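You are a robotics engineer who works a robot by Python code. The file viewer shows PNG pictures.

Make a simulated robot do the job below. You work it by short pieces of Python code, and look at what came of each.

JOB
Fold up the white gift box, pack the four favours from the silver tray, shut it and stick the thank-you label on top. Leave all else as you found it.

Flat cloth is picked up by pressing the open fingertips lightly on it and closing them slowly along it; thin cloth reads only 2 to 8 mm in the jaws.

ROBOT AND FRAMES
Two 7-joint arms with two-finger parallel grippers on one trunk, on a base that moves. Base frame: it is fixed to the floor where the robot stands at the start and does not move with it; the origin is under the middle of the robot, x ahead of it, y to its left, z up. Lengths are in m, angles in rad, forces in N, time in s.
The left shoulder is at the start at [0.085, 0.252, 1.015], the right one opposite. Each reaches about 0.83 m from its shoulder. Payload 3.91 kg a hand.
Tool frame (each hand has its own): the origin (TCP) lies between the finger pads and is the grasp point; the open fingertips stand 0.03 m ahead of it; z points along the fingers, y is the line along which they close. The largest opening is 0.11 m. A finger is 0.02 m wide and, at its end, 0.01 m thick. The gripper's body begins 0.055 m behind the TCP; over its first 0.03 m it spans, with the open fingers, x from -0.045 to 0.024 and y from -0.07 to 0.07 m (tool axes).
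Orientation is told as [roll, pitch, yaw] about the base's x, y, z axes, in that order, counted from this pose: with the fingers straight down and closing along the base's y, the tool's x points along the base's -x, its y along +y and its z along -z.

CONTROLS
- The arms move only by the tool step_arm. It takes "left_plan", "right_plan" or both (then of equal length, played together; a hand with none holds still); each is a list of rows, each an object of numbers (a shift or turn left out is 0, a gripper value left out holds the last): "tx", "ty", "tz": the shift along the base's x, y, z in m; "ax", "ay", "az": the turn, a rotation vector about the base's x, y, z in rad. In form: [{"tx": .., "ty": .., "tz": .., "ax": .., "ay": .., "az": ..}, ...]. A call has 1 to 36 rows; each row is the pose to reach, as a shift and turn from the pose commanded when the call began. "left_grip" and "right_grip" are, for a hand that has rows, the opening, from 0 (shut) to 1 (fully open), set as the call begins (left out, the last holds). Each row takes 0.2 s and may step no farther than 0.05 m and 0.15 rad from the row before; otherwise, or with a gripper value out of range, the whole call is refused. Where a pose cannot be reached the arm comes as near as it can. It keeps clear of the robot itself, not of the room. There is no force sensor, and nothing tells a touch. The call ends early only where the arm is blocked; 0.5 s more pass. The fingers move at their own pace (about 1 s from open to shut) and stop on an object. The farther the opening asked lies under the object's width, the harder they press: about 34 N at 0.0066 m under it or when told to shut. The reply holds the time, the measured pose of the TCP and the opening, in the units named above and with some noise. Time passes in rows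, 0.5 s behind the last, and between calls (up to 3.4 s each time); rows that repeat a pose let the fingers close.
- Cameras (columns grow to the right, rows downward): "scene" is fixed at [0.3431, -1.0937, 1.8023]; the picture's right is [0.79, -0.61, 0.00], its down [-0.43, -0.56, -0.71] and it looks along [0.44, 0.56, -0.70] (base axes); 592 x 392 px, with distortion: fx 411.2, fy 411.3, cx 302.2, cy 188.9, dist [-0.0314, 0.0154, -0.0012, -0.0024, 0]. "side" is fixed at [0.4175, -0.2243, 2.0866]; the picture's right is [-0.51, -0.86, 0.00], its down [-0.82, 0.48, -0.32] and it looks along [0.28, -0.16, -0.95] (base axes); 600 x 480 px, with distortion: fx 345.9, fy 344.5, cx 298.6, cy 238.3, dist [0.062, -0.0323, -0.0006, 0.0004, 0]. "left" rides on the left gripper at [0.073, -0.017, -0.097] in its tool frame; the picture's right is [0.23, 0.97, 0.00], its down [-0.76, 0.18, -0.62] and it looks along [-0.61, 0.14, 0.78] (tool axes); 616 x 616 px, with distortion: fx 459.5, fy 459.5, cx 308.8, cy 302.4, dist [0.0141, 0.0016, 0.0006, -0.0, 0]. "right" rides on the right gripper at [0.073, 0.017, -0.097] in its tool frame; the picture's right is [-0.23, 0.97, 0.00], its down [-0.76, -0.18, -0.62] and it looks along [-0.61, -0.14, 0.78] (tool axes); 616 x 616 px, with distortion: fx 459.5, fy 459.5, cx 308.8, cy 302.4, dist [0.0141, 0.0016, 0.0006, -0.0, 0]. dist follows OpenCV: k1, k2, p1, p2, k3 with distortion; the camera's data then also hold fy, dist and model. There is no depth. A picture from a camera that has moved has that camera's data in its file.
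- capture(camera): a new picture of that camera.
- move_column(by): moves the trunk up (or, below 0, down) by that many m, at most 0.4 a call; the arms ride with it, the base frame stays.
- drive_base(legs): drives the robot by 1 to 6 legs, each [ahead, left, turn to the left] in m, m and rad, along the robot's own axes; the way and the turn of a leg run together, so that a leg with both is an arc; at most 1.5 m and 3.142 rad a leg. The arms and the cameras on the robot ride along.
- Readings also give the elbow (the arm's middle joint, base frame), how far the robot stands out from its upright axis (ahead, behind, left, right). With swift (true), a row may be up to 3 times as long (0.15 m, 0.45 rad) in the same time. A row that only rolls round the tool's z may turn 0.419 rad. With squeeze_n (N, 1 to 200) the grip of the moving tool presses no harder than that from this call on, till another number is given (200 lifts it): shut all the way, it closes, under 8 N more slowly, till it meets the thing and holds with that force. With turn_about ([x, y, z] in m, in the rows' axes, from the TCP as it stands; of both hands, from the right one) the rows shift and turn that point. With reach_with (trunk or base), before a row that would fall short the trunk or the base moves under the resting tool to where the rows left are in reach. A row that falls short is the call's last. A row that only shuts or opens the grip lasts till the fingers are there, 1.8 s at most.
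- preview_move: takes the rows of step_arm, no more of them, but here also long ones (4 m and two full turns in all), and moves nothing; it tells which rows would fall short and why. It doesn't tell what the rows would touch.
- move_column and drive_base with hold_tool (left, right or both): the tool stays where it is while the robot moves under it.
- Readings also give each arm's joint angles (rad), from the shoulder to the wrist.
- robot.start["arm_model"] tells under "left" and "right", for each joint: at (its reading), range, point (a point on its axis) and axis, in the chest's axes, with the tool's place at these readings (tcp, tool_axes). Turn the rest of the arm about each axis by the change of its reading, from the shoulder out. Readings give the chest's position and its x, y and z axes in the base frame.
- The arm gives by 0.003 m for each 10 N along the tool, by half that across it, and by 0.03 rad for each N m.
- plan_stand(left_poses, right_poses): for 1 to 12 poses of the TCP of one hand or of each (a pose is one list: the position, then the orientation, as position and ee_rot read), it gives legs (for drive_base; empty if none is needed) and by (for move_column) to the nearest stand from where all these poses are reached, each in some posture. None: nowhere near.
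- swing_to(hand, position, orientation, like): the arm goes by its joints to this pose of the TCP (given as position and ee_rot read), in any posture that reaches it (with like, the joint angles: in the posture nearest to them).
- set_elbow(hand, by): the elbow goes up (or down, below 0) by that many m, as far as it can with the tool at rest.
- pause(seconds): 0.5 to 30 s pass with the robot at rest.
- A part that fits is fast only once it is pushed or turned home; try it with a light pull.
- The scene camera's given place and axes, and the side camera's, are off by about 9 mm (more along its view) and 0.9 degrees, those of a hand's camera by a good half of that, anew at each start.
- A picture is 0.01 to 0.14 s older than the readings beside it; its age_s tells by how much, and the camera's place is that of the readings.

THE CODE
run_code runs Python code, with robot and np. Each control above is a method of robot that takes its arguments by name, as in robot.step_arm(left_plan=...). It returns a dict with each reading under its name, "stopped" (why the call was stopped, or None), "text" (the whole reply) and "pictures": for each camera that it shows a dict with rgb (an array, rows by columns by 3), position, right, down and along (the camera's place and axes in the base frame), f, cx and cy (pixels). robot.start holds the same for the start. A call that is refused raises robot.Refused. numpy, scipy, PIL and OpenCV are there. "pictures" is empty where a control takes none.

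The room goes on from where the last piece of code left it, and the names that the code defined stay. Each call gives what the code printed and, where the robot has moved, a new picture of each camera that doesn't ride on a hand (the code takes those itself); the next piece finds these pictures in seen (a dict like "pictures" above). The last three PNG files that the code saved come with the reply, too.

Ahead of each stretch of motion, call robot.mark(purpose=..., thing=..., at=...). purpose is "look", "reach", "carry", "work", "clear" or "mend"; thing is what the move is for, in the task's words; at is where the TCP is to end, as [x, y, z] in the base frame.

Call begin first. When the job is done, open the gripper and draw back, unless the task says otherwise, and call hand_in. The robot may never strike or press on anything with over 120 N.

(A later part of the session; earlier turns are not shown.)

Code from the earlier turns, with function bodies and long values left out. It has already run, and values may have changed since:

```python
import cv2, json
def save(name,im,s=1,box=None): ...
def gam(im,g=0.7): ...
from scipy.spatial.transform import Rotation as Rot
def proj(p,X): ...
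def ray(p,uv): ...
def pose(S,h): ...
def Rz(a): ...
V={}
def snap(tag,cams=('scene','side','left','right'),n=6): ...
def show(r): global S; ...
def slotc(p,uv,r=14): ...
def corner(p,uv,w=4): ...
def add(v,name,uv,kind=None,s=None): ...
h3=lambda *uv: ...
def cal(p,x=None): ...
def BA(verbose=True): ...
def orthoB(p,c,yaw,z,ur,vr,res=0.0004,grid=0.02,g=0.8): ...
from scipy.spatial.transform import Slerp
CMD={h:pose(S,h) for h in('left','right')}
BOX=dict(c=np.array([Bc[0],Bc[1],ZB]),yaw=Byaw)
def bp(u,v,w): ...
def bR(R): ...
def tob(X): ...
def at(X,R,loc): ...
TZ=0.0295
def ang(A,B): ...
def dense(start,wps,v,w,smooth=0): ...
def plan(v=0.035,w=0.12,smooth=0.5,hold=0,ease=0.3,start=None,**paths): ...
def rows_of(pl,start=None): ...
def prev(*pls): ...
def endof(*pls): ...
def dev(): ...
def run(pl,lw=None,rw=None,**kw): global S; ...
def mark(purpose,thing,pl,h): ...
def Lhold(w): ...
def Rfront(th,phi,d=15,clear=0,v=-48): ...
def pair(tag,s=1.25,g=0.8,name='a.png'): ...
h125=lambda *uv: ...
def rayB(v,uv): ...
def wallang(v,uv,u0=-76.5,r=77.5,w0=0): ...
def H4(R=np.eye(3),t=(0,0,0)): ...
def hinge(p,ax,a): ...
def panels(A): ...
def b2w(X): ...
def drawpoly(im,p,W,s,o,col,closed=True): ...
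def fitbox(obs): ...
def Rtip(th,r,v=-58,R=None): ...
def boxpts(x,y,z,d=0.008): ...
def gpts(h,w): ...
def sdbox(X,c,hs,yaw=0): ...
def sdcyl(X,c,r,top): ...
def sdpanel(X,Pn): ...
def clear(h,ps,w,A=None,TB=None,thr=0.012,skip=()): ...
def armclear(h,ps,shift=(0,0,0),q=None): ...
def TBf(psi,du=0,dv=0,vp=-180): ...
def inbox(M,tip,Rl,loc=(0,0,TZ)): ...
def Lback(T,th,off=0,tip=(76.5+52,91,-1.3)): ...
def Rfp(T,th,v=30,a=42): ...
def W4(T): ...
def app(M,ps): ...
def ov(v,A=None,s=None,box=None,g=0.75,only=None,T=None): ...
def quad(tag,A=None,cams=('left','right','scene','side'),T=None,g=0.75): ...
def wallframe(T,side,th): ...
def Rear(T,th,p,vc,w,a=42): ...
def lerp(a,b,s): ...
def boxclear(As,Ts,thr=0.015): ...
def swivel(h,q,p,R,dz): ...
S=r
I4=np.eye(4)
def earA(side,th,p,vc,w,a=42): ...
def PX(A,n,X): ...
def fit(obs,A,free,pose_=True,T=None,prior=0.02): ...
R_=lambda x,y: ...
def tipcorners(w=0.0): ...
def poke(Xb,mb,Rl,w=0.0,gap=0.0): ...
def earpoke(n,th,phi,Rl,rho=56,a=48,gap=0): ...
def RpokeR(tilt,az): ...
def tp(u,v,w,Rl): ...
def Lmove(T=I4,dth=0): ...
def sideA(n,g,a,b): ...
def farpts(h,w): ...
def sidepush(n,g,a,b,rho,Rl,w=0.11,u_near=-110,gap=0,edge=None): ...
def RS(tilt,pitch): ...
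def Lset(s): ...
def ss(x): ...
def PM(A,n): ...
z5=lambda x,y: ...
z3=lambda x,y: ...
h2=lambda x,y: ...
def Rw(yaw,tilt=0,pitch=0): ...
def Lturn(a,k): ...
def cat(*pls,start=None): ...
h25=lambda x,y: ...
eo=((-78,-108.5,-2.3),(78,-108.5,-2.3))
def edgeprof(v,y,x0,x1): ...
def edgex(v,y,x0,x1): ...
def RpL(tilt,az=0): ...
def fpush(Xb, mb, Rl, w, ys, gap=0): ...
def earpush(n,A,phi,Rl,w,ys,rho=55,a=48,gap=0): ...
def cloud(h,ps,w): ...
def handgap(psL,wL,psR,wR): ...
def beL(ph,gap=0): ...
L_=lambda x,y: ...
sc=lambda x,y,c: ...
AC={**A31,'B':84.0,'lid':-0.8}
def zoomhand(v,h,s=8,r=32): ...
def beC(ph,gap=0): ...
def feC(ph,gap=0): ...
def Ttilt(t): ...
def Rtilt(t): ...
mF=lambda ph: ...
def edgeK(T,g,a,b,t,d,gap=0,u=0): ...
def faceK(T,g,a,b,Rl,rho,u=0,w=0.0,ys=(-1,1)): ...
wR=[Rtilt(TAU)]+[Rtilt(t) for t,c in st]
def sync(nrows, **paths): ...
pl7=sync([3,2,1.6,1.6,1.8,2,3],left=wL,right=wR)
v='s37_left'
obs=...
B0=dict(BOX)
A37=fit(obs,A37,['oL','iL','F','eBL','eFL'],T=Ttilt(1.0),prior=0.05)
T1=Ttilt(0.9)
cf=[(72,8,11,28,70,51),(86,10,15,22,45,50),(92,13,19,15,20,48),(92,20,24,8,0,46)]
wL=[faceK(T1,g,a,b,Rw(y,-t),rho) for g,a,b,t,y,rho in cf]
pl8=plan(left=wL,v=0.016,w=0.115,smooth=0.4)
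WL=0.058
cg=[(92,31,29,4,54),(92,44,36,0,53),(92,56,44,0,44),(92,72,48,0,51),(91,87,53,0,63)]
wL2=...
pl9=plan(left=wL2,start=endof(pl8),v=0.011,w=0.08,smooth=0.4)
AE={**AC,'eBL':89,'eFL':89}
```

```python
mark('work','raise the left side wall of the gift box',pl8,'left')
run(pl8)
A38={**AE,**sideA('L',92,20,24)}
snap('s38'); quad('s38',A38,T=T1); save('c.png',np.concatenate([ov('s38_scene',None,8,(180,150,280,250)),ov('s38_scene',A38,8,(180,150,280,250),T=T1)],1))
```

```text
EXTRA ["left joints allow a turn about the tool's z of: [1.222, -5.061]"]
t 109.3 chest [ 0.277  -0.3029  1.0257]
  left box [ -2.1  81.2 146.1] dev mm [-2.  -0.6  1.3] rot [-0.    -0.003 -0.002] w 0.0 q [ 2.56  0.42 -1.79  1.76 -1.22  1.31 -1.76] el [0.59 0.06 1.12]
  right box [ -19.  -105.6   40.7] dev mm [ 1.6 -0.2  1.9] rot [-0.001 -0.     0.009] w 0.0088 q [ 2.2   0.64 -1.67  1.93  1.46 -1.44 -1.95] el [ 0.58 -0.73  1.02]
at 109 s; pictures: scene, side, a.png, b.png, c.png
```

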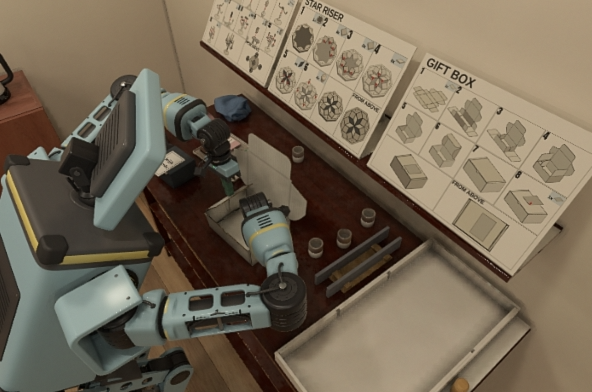

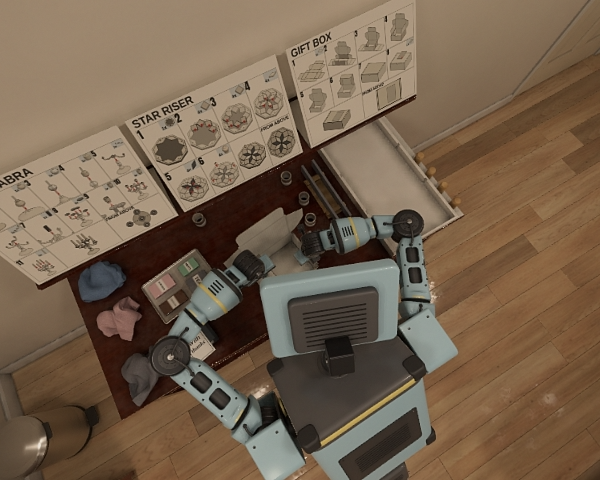

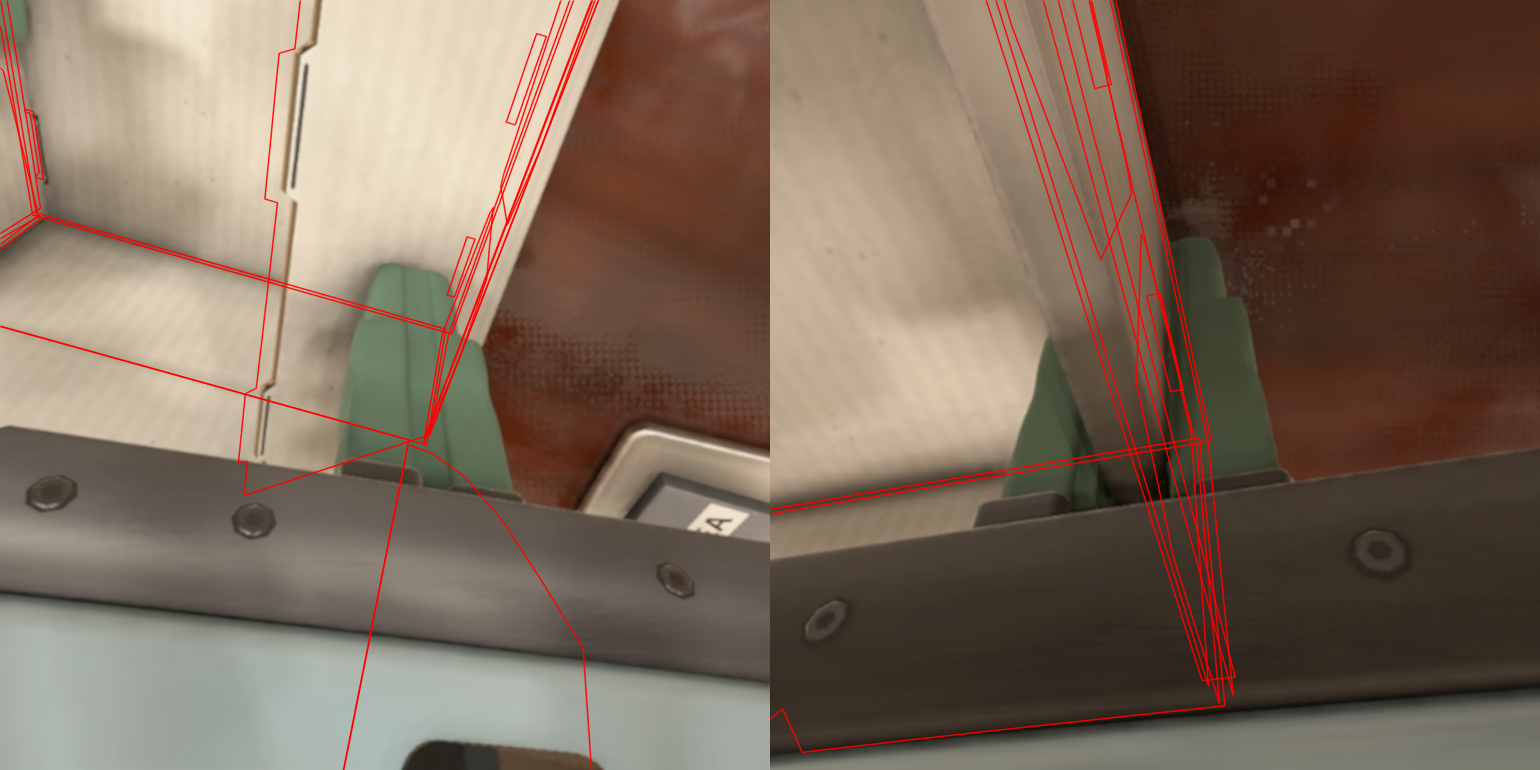

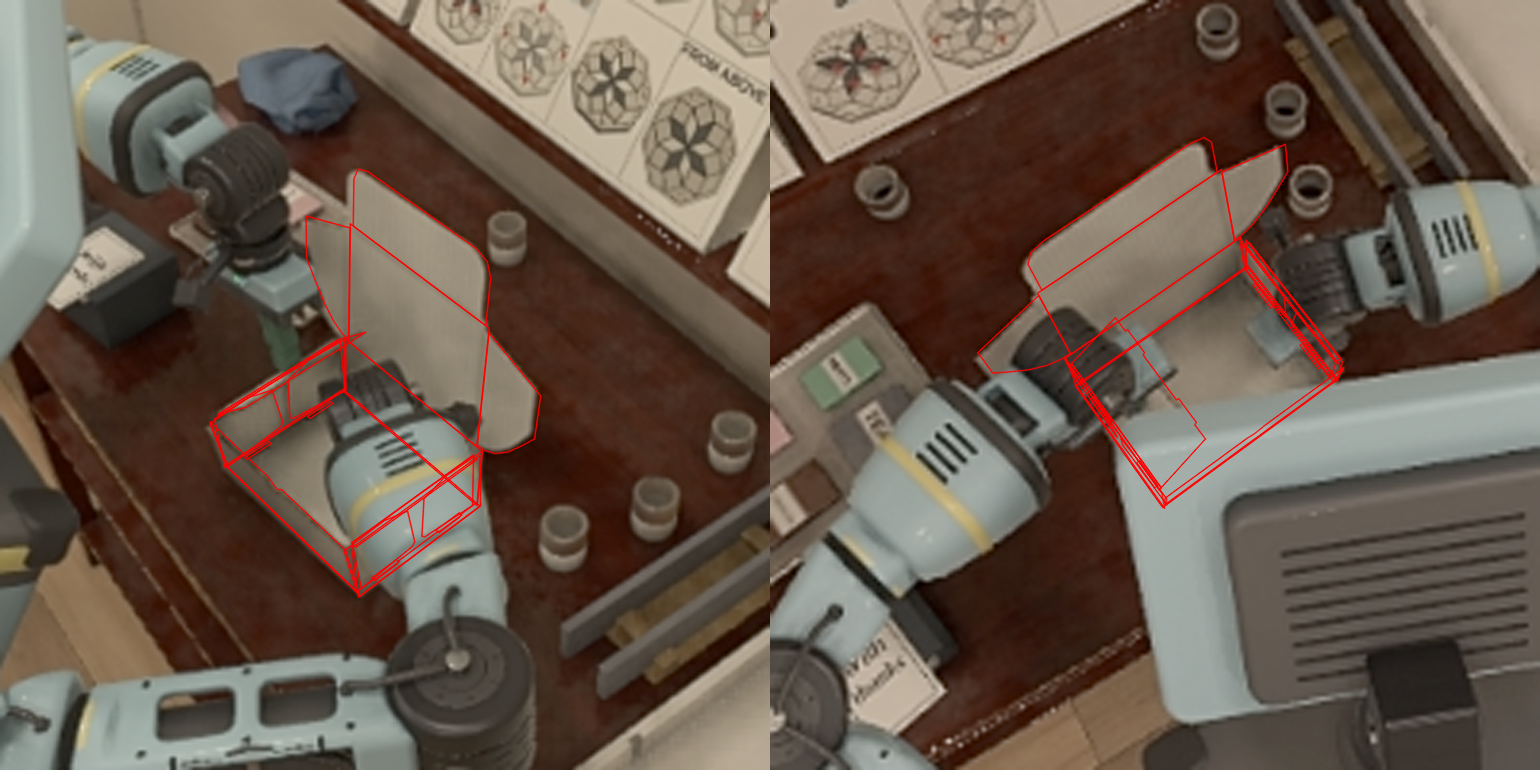

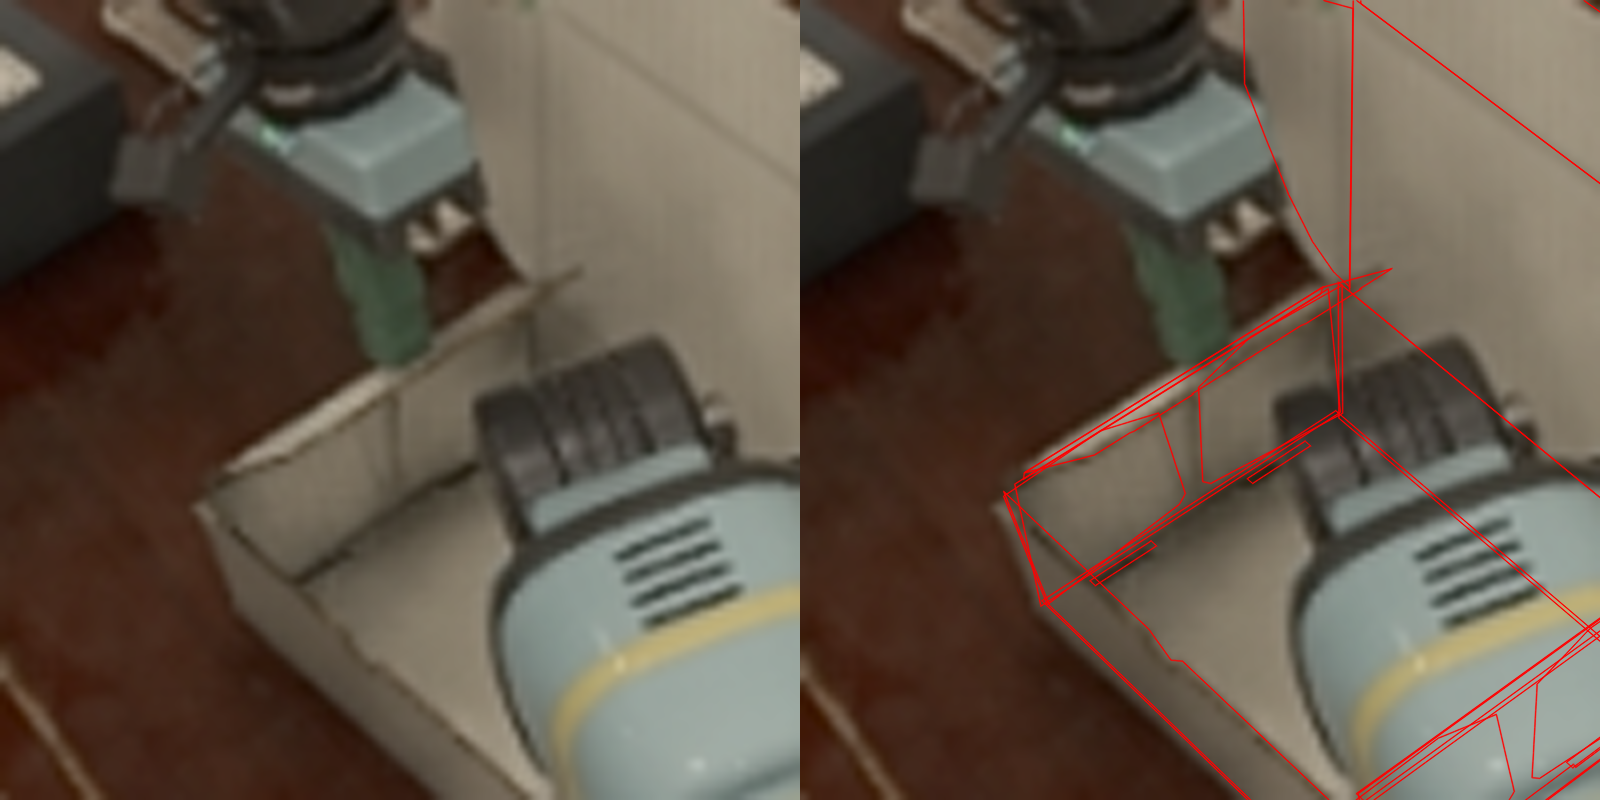

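```python
v='s38_left'
eoL=((-78,108.5,-2.3),(78,108.5,-2.3)); etL=((-78,186.5,-2.3),(78,186.5,-2.3))
s8=lambda x,y: np.array([180+(x+.5)/8-.5,150+(y+.5)/8-.5])
obs=[(v,L_(296,202),'iL',(-26,269,-2.3)),(v,L_(315,44),'iL',(-55,269,-2.3)),(v,L_(275,385),'iL',(26,269,-2.3)),
(v,L_(614,2),'oL',*etL),(v,L_(487,338),'oL',*etL),(v,L_(46,218),'base',(75.3,-100.5,0)),(v,L_(330,302),'base',(75.3,-100,0),(75.3,100,0)),
('s38_scene',s8(193,507),'F',(-154,105,-2.3)),('s38_scene',s8(236,608),'oL',(-78,108.5,-2.3)),('s38_scene',s8(585,268),'iL',(71,269,-1.15)),
('s38_right',(edgex('s38_right',20,260,300)[-2][0] if 0 else 278.7,20),'oR',*eo)]
print(edgex('s38_right',20,260,300))
B0=dict(BOX)
for roll in(0,0.5,1.0):
    BOX.update(B0); A=fit(obs,A38,['oL','iL','F'],T=Ttilt(roll),prior=0.05)
BOX.update(B0)
```

```text
[(np.float64(262.9), -1.7), (np.float64(272.0), -2.8), (np.float64(278.4), -19.6), (np.float64(295.6), 1.8)]
pose d [0.7 0.1 0.3] {'F': 81.5, 'B': 84.0, 'eFR': 90, 'eBR': 90, 'oR': 90, 'sR': 90, 'iR': 90, 'lid': -0.8, 'eBL': 89, 'eFL': 89, 'oL': 90.4, 'sL': 20, 'iL': 28.6} res [ 0.2  0.1  0.3  1.9 -0.6 -0.2  1.  -1.2  1.8  0.6  3.8 -0.4 -0.5  0.7 -0.   0.7  0.8 -1.9]
pose d [ 0.2 -0.2  0.4] {'F': 81.5, 'B': 84.0, 'eFR': 90, 'eBR': 90, 'oR': 90, 'sR': 90, 'iR': 90, 'lid': -0.8, 'eBL': 89, 'eFL': 89, 'oL': 89.5, 'sL': 20, 'iL': 29.3} res [-0.2  0.1 -0.2  1.4 -0.9  0.4  1.4 -0.6  1.7  0.5  3.6 -0.5 -0.6  0.3 -0.3  0.3  0.3 -2. ]
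pose d [-0.2 -0.4  0.6] {'F': 81.6, 'B': 84.0, 'eFR': 90, 'eBR': 90, 'oR': 90, 'sR': 90, 'iR': 90, 'lid': -0.8, 'eBL': 89, 'eFL': 89, 'oL': 88.6, 'sL': 20, 'iL': 30.0} res [-0.6  0.2 -0.7  0.9 -1.2  1.   1.9  0.1  1.6  0.4  3.3 -0.6 -0.8 -0.  -0.6 -0.1 -0.3 -2.1]
at 109 s; pictures: none, as the robot has not moved
```

```python
WL=0.064
cg=[(91,31,31,4,55),(91,44,37,0,53),(91,56,44,0,44),(91,72,48,0,52),(90.5,87,53,0,63)]
wL2=[faceK(I4,g,a,b,Rw(0,-t),rho,w=WL,ys=(-1,)) for g,a,b,t,rho in cg]+[tp(0,100.5,19,Rw(0)),tp(0,101,13,Rw(0))]
pl9=plan(left=wL2,v=0.0095,w=0.08,smooth=0.4)
print([(tob(p+R@[0,-WL/2,TZ])[1:].round(0).tolist(),round(tob(p+R@[0,WL/2,TZ])[1])) for p,R in pl9['left']])
mark('work','roll the left inner wall of the gift box over the ears',pl9,'left')
run(pl9,lw=WL)
A39={**AE,'F':86,'B':86,**sideA('L',90,89,64)}
snap('s39'); quad('s39',A39)
```

```text
[([51.0, 116.0], 115), ([57.0, 111.0], 121), ([61.0, 106.0], 125), ([60.0, 98.0], 124), ([57.0, 88.0], 121), ([59.0, 78.0], 123), ([59.0, 68.0], 123), ([57.0, 57.0], 121), ([57.0, 47.0], 121), ([59.0, 38.0], 123), ([60.0, 30.0], 124), ([64.0, 24.0], 128), ([68.0, 19.0], 132), ([69.0, 13.0], 133)]
EXTRA ["left joints allow a turn about the tool's z of: [1.222, -5.061]"]
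t 112.4 chest [ 0.2783 -0.3035  1.0233]
  left box [  1.5 102.2  43.9] dev mm [1.4 1.4 1.4] rot [-0.007 -0.001 -0.003] w 0.0649 q [ 2.45  0.38 -1.95  1.78 -1.37  1.25 -1.72] el [0.61 0.05 1.08]
  right box [ -18.9 -105.5   40.7] dev mm [ 1.6 -0.1  1.9] rot [ 0.004  0.    -0.002] w 0.0088 q [ 2.21  0.64 -1.66  1.94  1.47 -1.45 -1.94] el [ 0.58 -0.73  1.01]
at 112 s; pictures: scene, side, a.png, b.png
```

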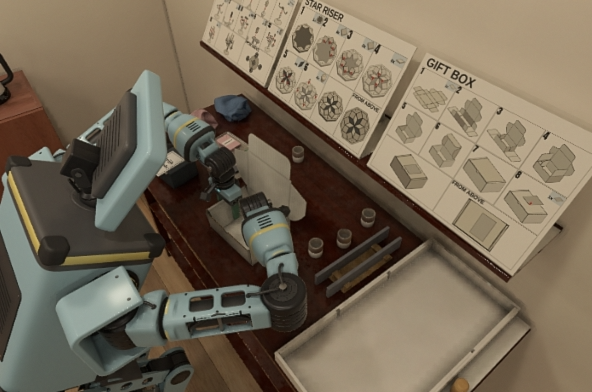

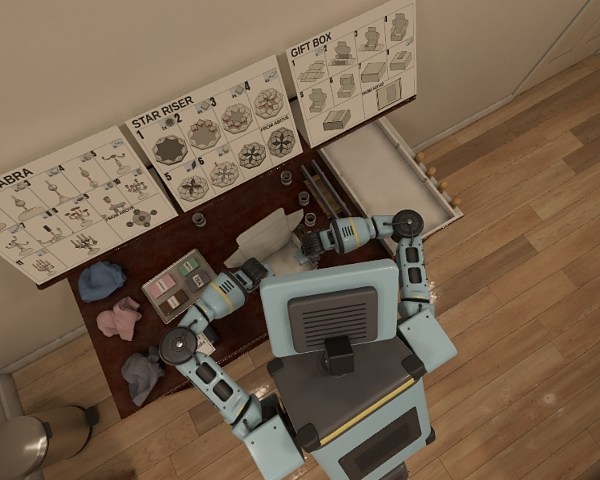

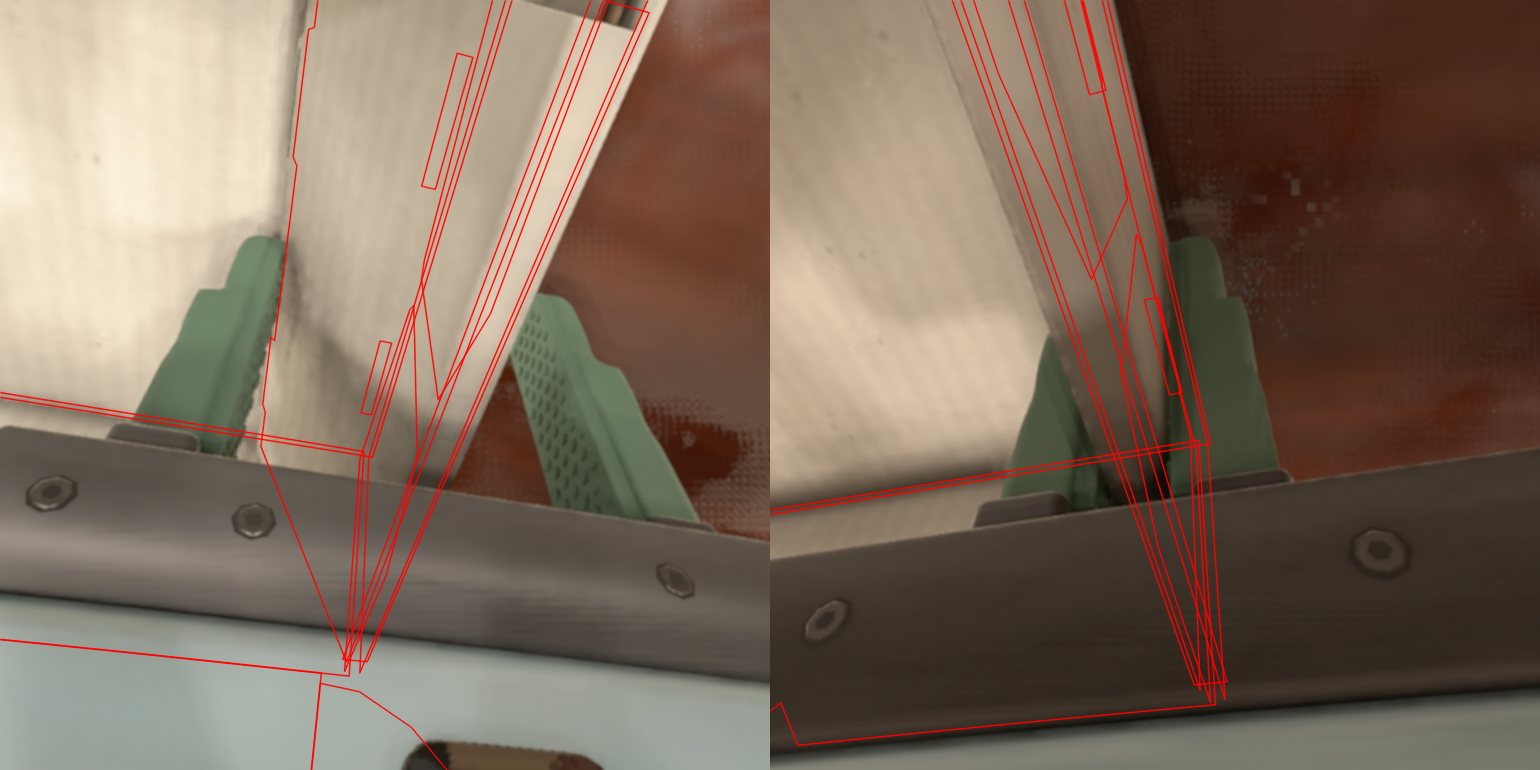

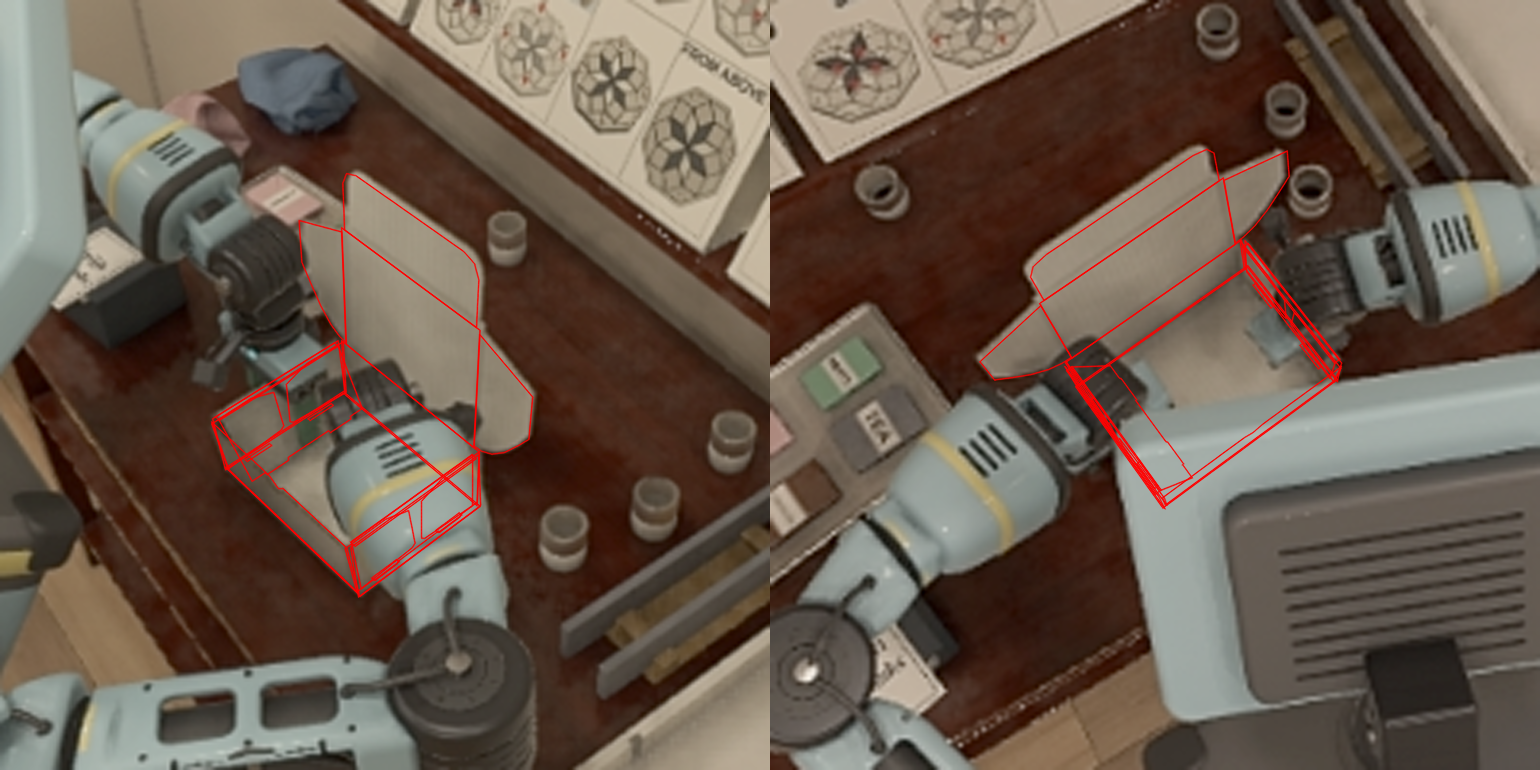

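```python
pl={'left':[tp(0,v,z,Rw(0)) for v,z in[(99.5,12),(101.5,10),(104.5,9),(105,9),(105,9)]]}
mark('work','press the left inner wall of the gift box against the ears',pl,'left')
run(pl,lw=0.0,squeeze_n=200)
A40={**AE,'F':85,'B':85,**sideA('L',90,90,90)}
snap('s40'); quad('s40',None)
# gripper outline check on the older scene pictures
def toolpose_from_cam(v):
    p=V[v]; h=v.split('_')[1]; sy=-1 if h=='left' else 1
    Mt=np.array([[0.23*-sy,0.97,0],[-0.76,-0.18*sy,-0.62],[-0.61,-0.14*sy,0.78]]); U,_,Vt=np.linalg.svd(Mt); Mt=U@Vt
    R=np.array([p['right'],p['down'],p['along']]).T@Mt; return np.array(p['position'])-R@[0.073,0.017*sy,-0.097],R
outs=[]
for tag,cam,h in(('s38','scene','left'),('s36','side','left'),('s33','scene','left')):
    pt,R=toolpose_from_cam(tag+'_'+h); q=cal(V[tag+'_'+cam]); uv=proj(q,pt+R@[0,0,-0.06])[0].round().astype(int); r=30; s=9; o=uv-r
    im=cv2.resize(gam(q,0.7)[o[1]:o[1]+2*r,o[0]:o[0]+2*r],None,fx=s,fy=s,interpolation=cv2.INTER_CUBIC); im0=im.copy()
    for xs,z,col in(((-.024,.024),-0.055,(255,0,0)),((-.045,.024),-0.085,(0,0,255))):
        drawpoly(im,q,np.array([[xs[0],-.07,z],[xs[1],-.07,z],[xs[1],.07,z],[xs[0],.07,z]])@R.T+pt,s,o,col)
    outs.append(np.concatenate([im0,im],0))
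save('c.png',np.concatenate(outs,1))
```

```text
EXTRA ["left joints allow a turn about the tool's z of: [1.222, -5.061]"]
t 113.5 chest [ 0.2782 -0.3036  1.0234]
  left box [  0.6 105.2  42.5] dev mm [0.6 0.2 4. ] rot [-0.     0.002  0.002] w 0.0086 q [ 2.45  0.39 -1.95  1.78 -1.37  1.26 -1.72] el [0.6  0.05 1.09]
  right box [ -19.1 -106.1   40.7] dev mm [ 1.5 -0.8  1.9] rot [ 0.002 -0.    -0.   ] w 0.0088 q [ 2.21  0.64 -1.66  1.94  1.47 -1.45 -1.94] el [ 0.58 -0.73  1.01]
at 114 s; pictures: scene, side, a.png, b.png, c.png
```

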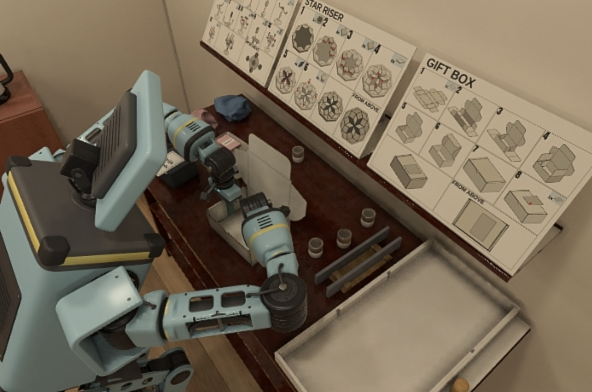

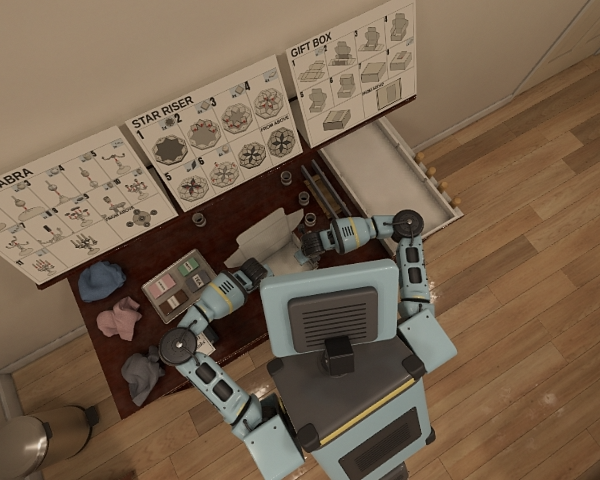

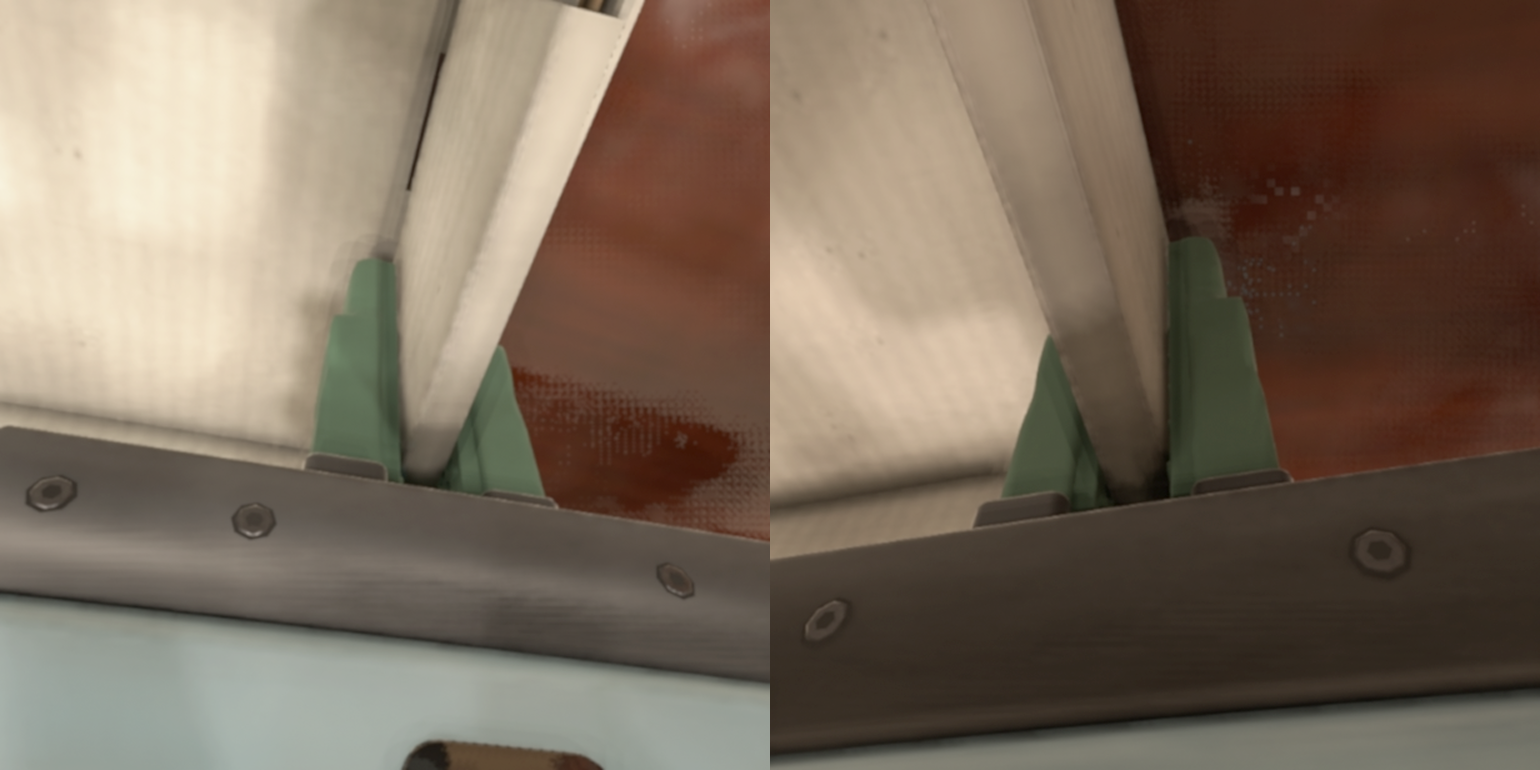

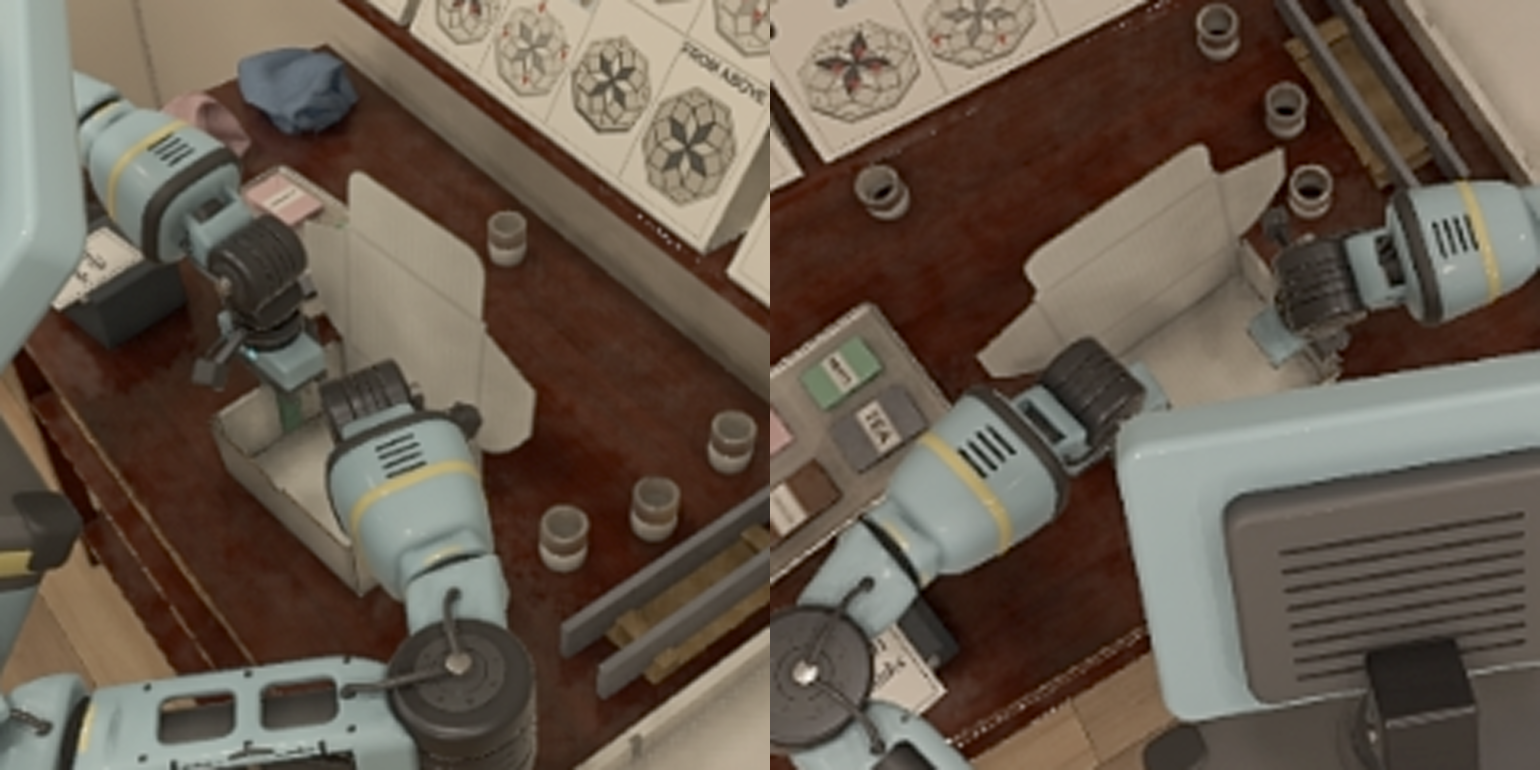

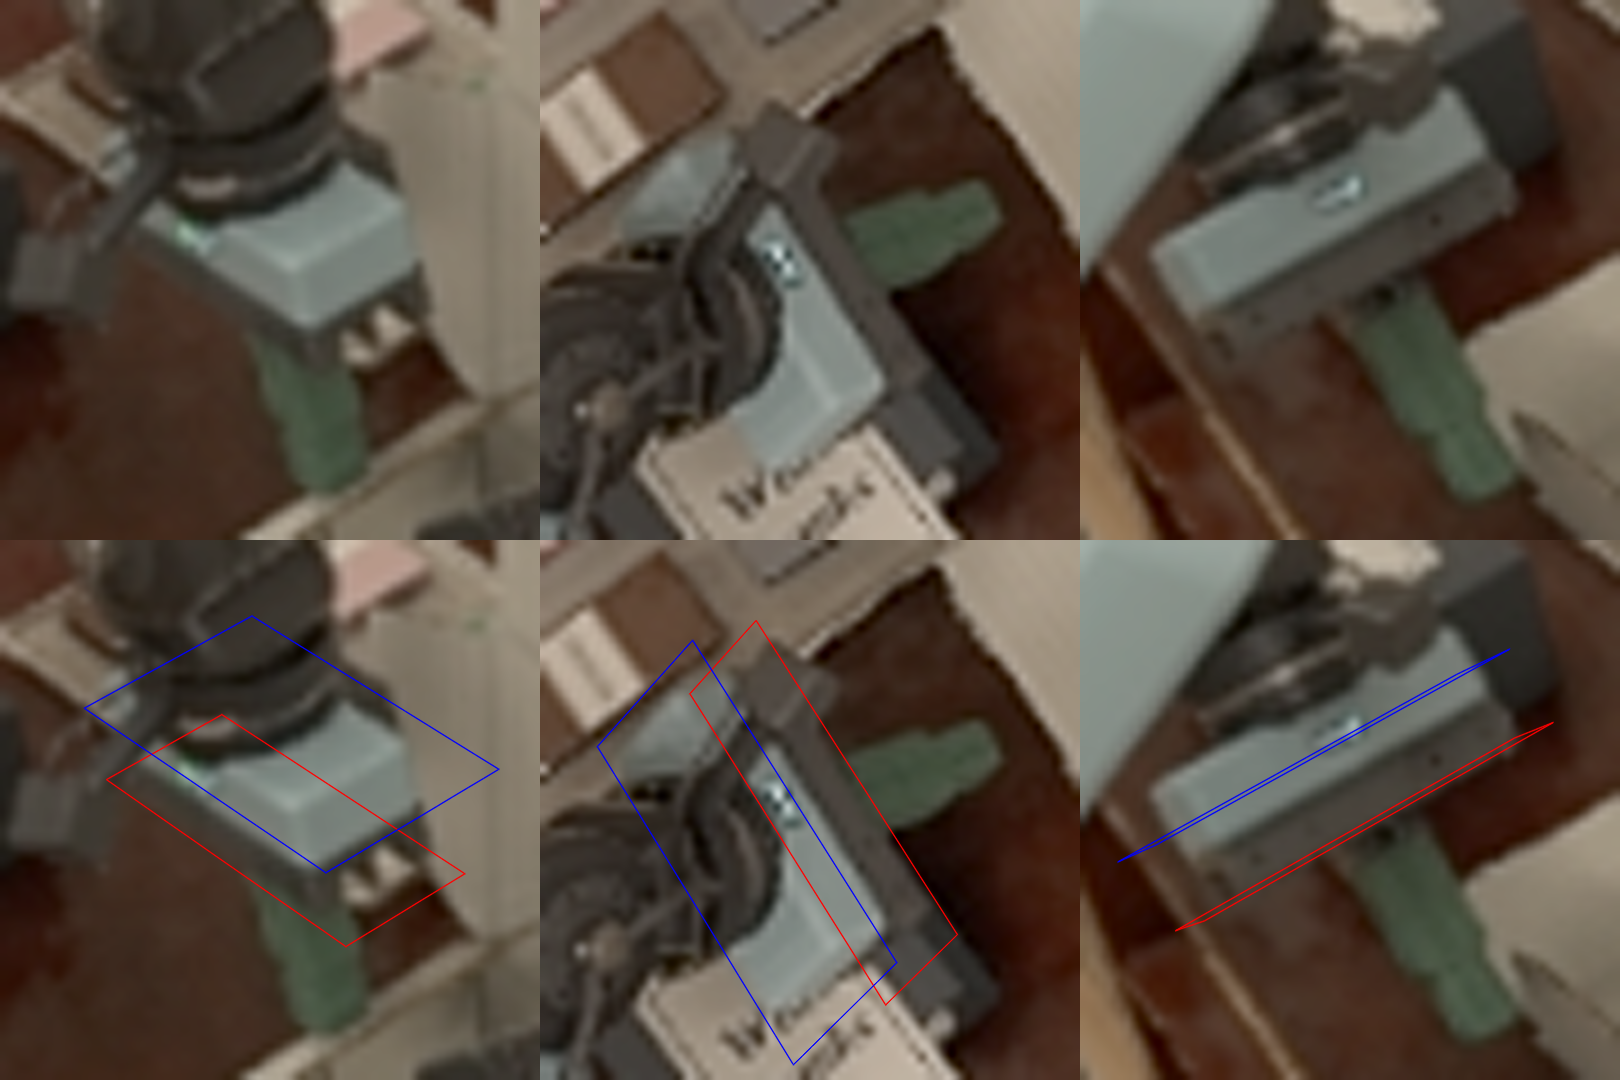

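```python
for h,v,uvs in(('left','s40_left',[L_(130,440),L_(385,478),L_(700,530)]),('right','s40_right',[h125(60,551),h125(400,498),h125(700,459)])):
    p=cal(V[v]); pt,R=pose(S,h); c=R.T@(p['position']-pt)
    for uv in uvs:
        d=R.T@ray(p,uv)[0]; k=(0.024-c[0])/d[0]; print(h,((c+k*d)*1000).round(1))
ZP=-0.057
def rock(h,psi,uedge,zedge,v):
    Rl=Rw(0 if h=='left' else 180,0,psi); xe=0.024 if h=='left' else -0.024
    return at(bp(uedge,v,zedge),bR(Rl),(xe,0,ZP))
for h in('left','right'):
    p,R=pose(S,h); print(h,'tip',tob(p+R@[0,0,TZ]).round(1),'edge',tob(p+R@[0.024 if h=='left' else -0.024,0,ZP]).round(1), (Rz(-BOX['yaw'])@R).round(3)[:,1])
for psi in(20,24,27,30):
    for h,ue,v in(('left',-42,105.2),('right',-58,-106)):
        p,R=rock(h,psi,ue,78,v); print(psi,h,tob(p+R@[0,0,TZ]).round(1),tob(p+R@[0,0,-0.03]).round(1))
```

```text
left [ 24.  -40.9 -56.2]
left [ 24.  -10.5 -56. ]
left [ 24.   32.5 -56.4]
right [ 24.  -27.2 -57.2]
right [ 24.    7.9 -57. ]
right [ 24.   33.9 -57.6]
left tip [  0.5 105.2  13. ] edge [-23.3 105.1  99.5] [-0.002  1.     0.   ]
right tip [ -16.  -106.1   11.4] edge [ -49.  -106.3   94.9] [ 0.002 -1.    -0.002]
20 left [ 10.1 105.2   4.9] [-10.2 105.2  60.8]
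20 right [  -5.9 -106.     4.9] [ -26.2 -106.    60.8]
24 left [ 15.1 105.2   8.7] [ -9.1 105.2  63.1]
24 right [  -0.9 -106.     8.7] [ -25.1 -106.    63.1]
27 left [ 18.7 105.2  11.8] [ -8.4 105.2  64.8]
27 right [   2.7 -106.    11.8] [ -24.4 -106.    64.8]
30 left [ 22.  105.2  15.1] [ -7.7 105.2  66.6]
30 right [   6.  -106.    15.1] [ -23.7 -106.    66.6]
at 114 s; pictures: none, as the robot has not moved
```

```python
def rockpath(h,uedge,v,psi=25):
    p1,R1=rock(h,psi,uedge,80,v); p0,R0_=CMD[h]; m=np.array([0,0,-0.015]); a=p0+R0_@m; b=p1+R1@m
    if h=='left': a=a+[0,0,0.003]
    Rs=Slerp([0,1],Rot.from_matrix([R0_,R1])); out=[]
    for s in (0.06,0.2,0.4,0.6,0.8,0.94,1.0):
        R=Rs(s).as_matrix(); out.append(at(a+(b-a)*s,R,m))
    out+= [rock(h,psi,uedge,z,v) for z in(77,73.5,71,71)]
    return out
pl10={'left':rockpath('left',-42,105.2),'right':rockpath('right',-59,-105.8)}
AF={**AE,'F':85,'B':85,**sideA('L',90,90,90)}
clear('left',pl10['left'][:7],0.009,AF,thr=0.02,skip=('oL','sL','iL','eFL','eBL'))
clear('right',pl10['right'][:7],0.009,AF,thr=0.02,skip=('oR','sR','iR','eFR','eBR'))
armclear('left',pl10['left']); armclear('right',pl10['right']); prev(pl10)
print([tob(p+R@[0,0,TZ]).round(0) for p,R in pl10['left']]);print([tob(p+R@[0,0,TZ]).round(0) for p,R in pl10['right']])
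```

```text
left close: f--base 8@6, f+-base 8@6, f+-table 10@6, f--table 10@6, cam-F 18@6
right close: body-F 2@6, f--base 7@3, f+-base 8@3, f--table 10@3, f+-table 10@3
left arm: {} maxerr 0.0002
    0 [ 2.46  0.39 -1.96  1.8  -1.41  1.24 -1.7 ] el [0.6  0.05 1.09] wr [ 0.7  -0.23  0.99]
    2 [ 2.5   0.38 -2.    1.9  -1.57  1.19 -1.55] el [0.6  0.05 1.1 ] wr [ 0.68 -0.23  0.99]
    4 [ 2.53  0.36 -2.06  2.   -1.78  1.17 -1.36] el [0.6  0.04 1.11] wr [ 0.65 -0.23  0.98]
    6 [ 2.54  0.35 -2.08  2.04 -1.89  1.18 -1.27] el [0.6  0.04 1.11] wr [ 0.63 -0.24  0.97]
    8 [ 2.53  0.35 -2.09  2.04 -1.91  1.18 -1.26] el [0.6  0.04 1.11] wr [ 0.63 -0.24  0.97]
    10 [ 2.53  0.35 -2.09  2.04 -1.91  1.17 -1.25] el [0.6  0.04 1.11] wr [ 0.63 -0.24  0.96]
right arm: {} maxerr 0.0001
    0 [ 2.21  0.64 -1.67  1.95  1.44 -1.44 -1.92] el [ 0.58 -0.73  1.02] wr [ 0.69 -0.44  0.99]
    2 [ 2.21  0.66 -1.68  2.03  1.32 -1.41 -1.86] el [ 0.58 -0.74  1.02] wr [ 0.67 -0.44  0.99]
    4 [ 2.2   0.69 -1.7   2.1   1.16 -1.37 -1.77] el [ 0.57 -0.74  1.01] wr [ 0.65 -0.45  0.98]
    6 [ 2.2   0.7  -1.72  2.14  1.08 -1.36 -1.73] el [ 0.57 -0.75  1.01] wr [ 0.64 -0.45  0.97]
    8 [ 2.19  0.7  -1.72  2.14  1.06 -1.36 -1.73] el [ 0.57 -0.75  1.01] wr [ 0.64 -0.45  0.97]
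    10 [ 2.18  0.7  -1.73  2.14  1.05 -1.35 -1.73] el [ 0.57 -0.75  1.01] wr [ 0.64 -0.45  0.96]
rows [11] -> every row is in reach
[array([  1., 105.,  12.]), array([  3., 105.,  11.]), array([  7., 105.,  11.]), array([ 10., 105.,  11.]), array([ 13., 105.,  11.]), array([ 15., 105.,  12.]), array([ 16., 105.,  12.]), array([ 16., 105.,   9.]), array([ 16., 105.,   5.]), array([ 16., 105.,   3.]), array([ 16., 105.,   3.])]
[array([ -16., -105.,   10.]), array([ -14., -105.,   10.]), array([ -11., -105.,   10.]), array([  -7., -106.,   10.]), array([  -4., -106.,   11.]), array([  -2., -106.,   11.]), array([  -1., -106.,   12.]), array([  -1., -106.,    9.]), array([  -1., -106.,    5.]), array([  -1., -106.,    3.]), array([  -1., -106.,    3.])]
at 114 s; pictures: scene, side
```

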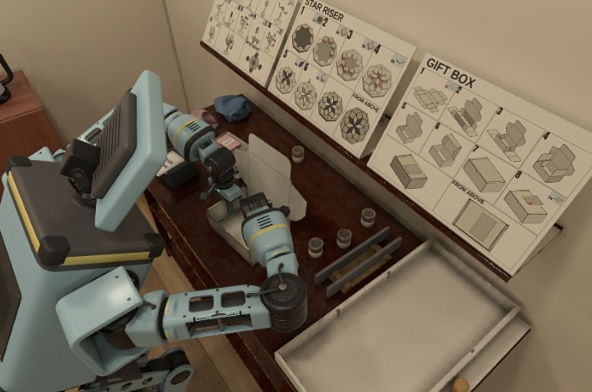

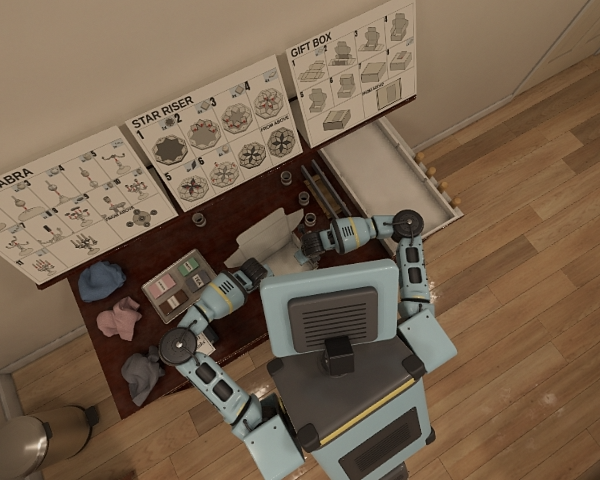

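```python
mark('work','press the tops of both side walls of the gift box down',pl10,'left')
run(pl10,lw=0.0,rw=0.0,squeeze_n=4)
snap('s41'); quad('s41',None)
for h in('left','right'):
    p,R=pose(S,h); print(h,'tip',tob(p+R@[0,0,TZ]).round(1),'edge',tob(p+R@[0.024 if h=='left' else -0.024,0,ZP]).round(1))
```

```text
EXTRA ["left joints allow a turn about the tool's z of: [1.92, -4.887]", "right joints allow a turn about the tool's z of: [5.236, -1.571]"]
t 115.8 chest [ 0.2756 -0.3026  1.026 ]
  left box [  2.9 105.4  37.1] dev mm [-0.9  0.1  7.6] rot [-0.002  0.005  0.003] w 0.0098 q [ 2.53  0.35 -2.08  2.03 -1.89  1.18 -1.26] el [0.6  0.04 1.11]
  right box [ -15.1 -105.1   40.4] dev mm [-2.   0.5 10.9] rot [0.004 0.016 0.002] w 0.0095 q [ 2.19  0.7  -1.7   2.13  1.09 -1.37 -1.76] el [ 0.57 -0.75  1.01]
left tip [ 15.3 105.4  10.3] edge [-42.7 105.3  78.9]
right tip [  -3.  -104.9   13.5] edge [ -60.3 -105.4   82.6]
at 116 s; pictures: scene, side, a.png, b.png
```

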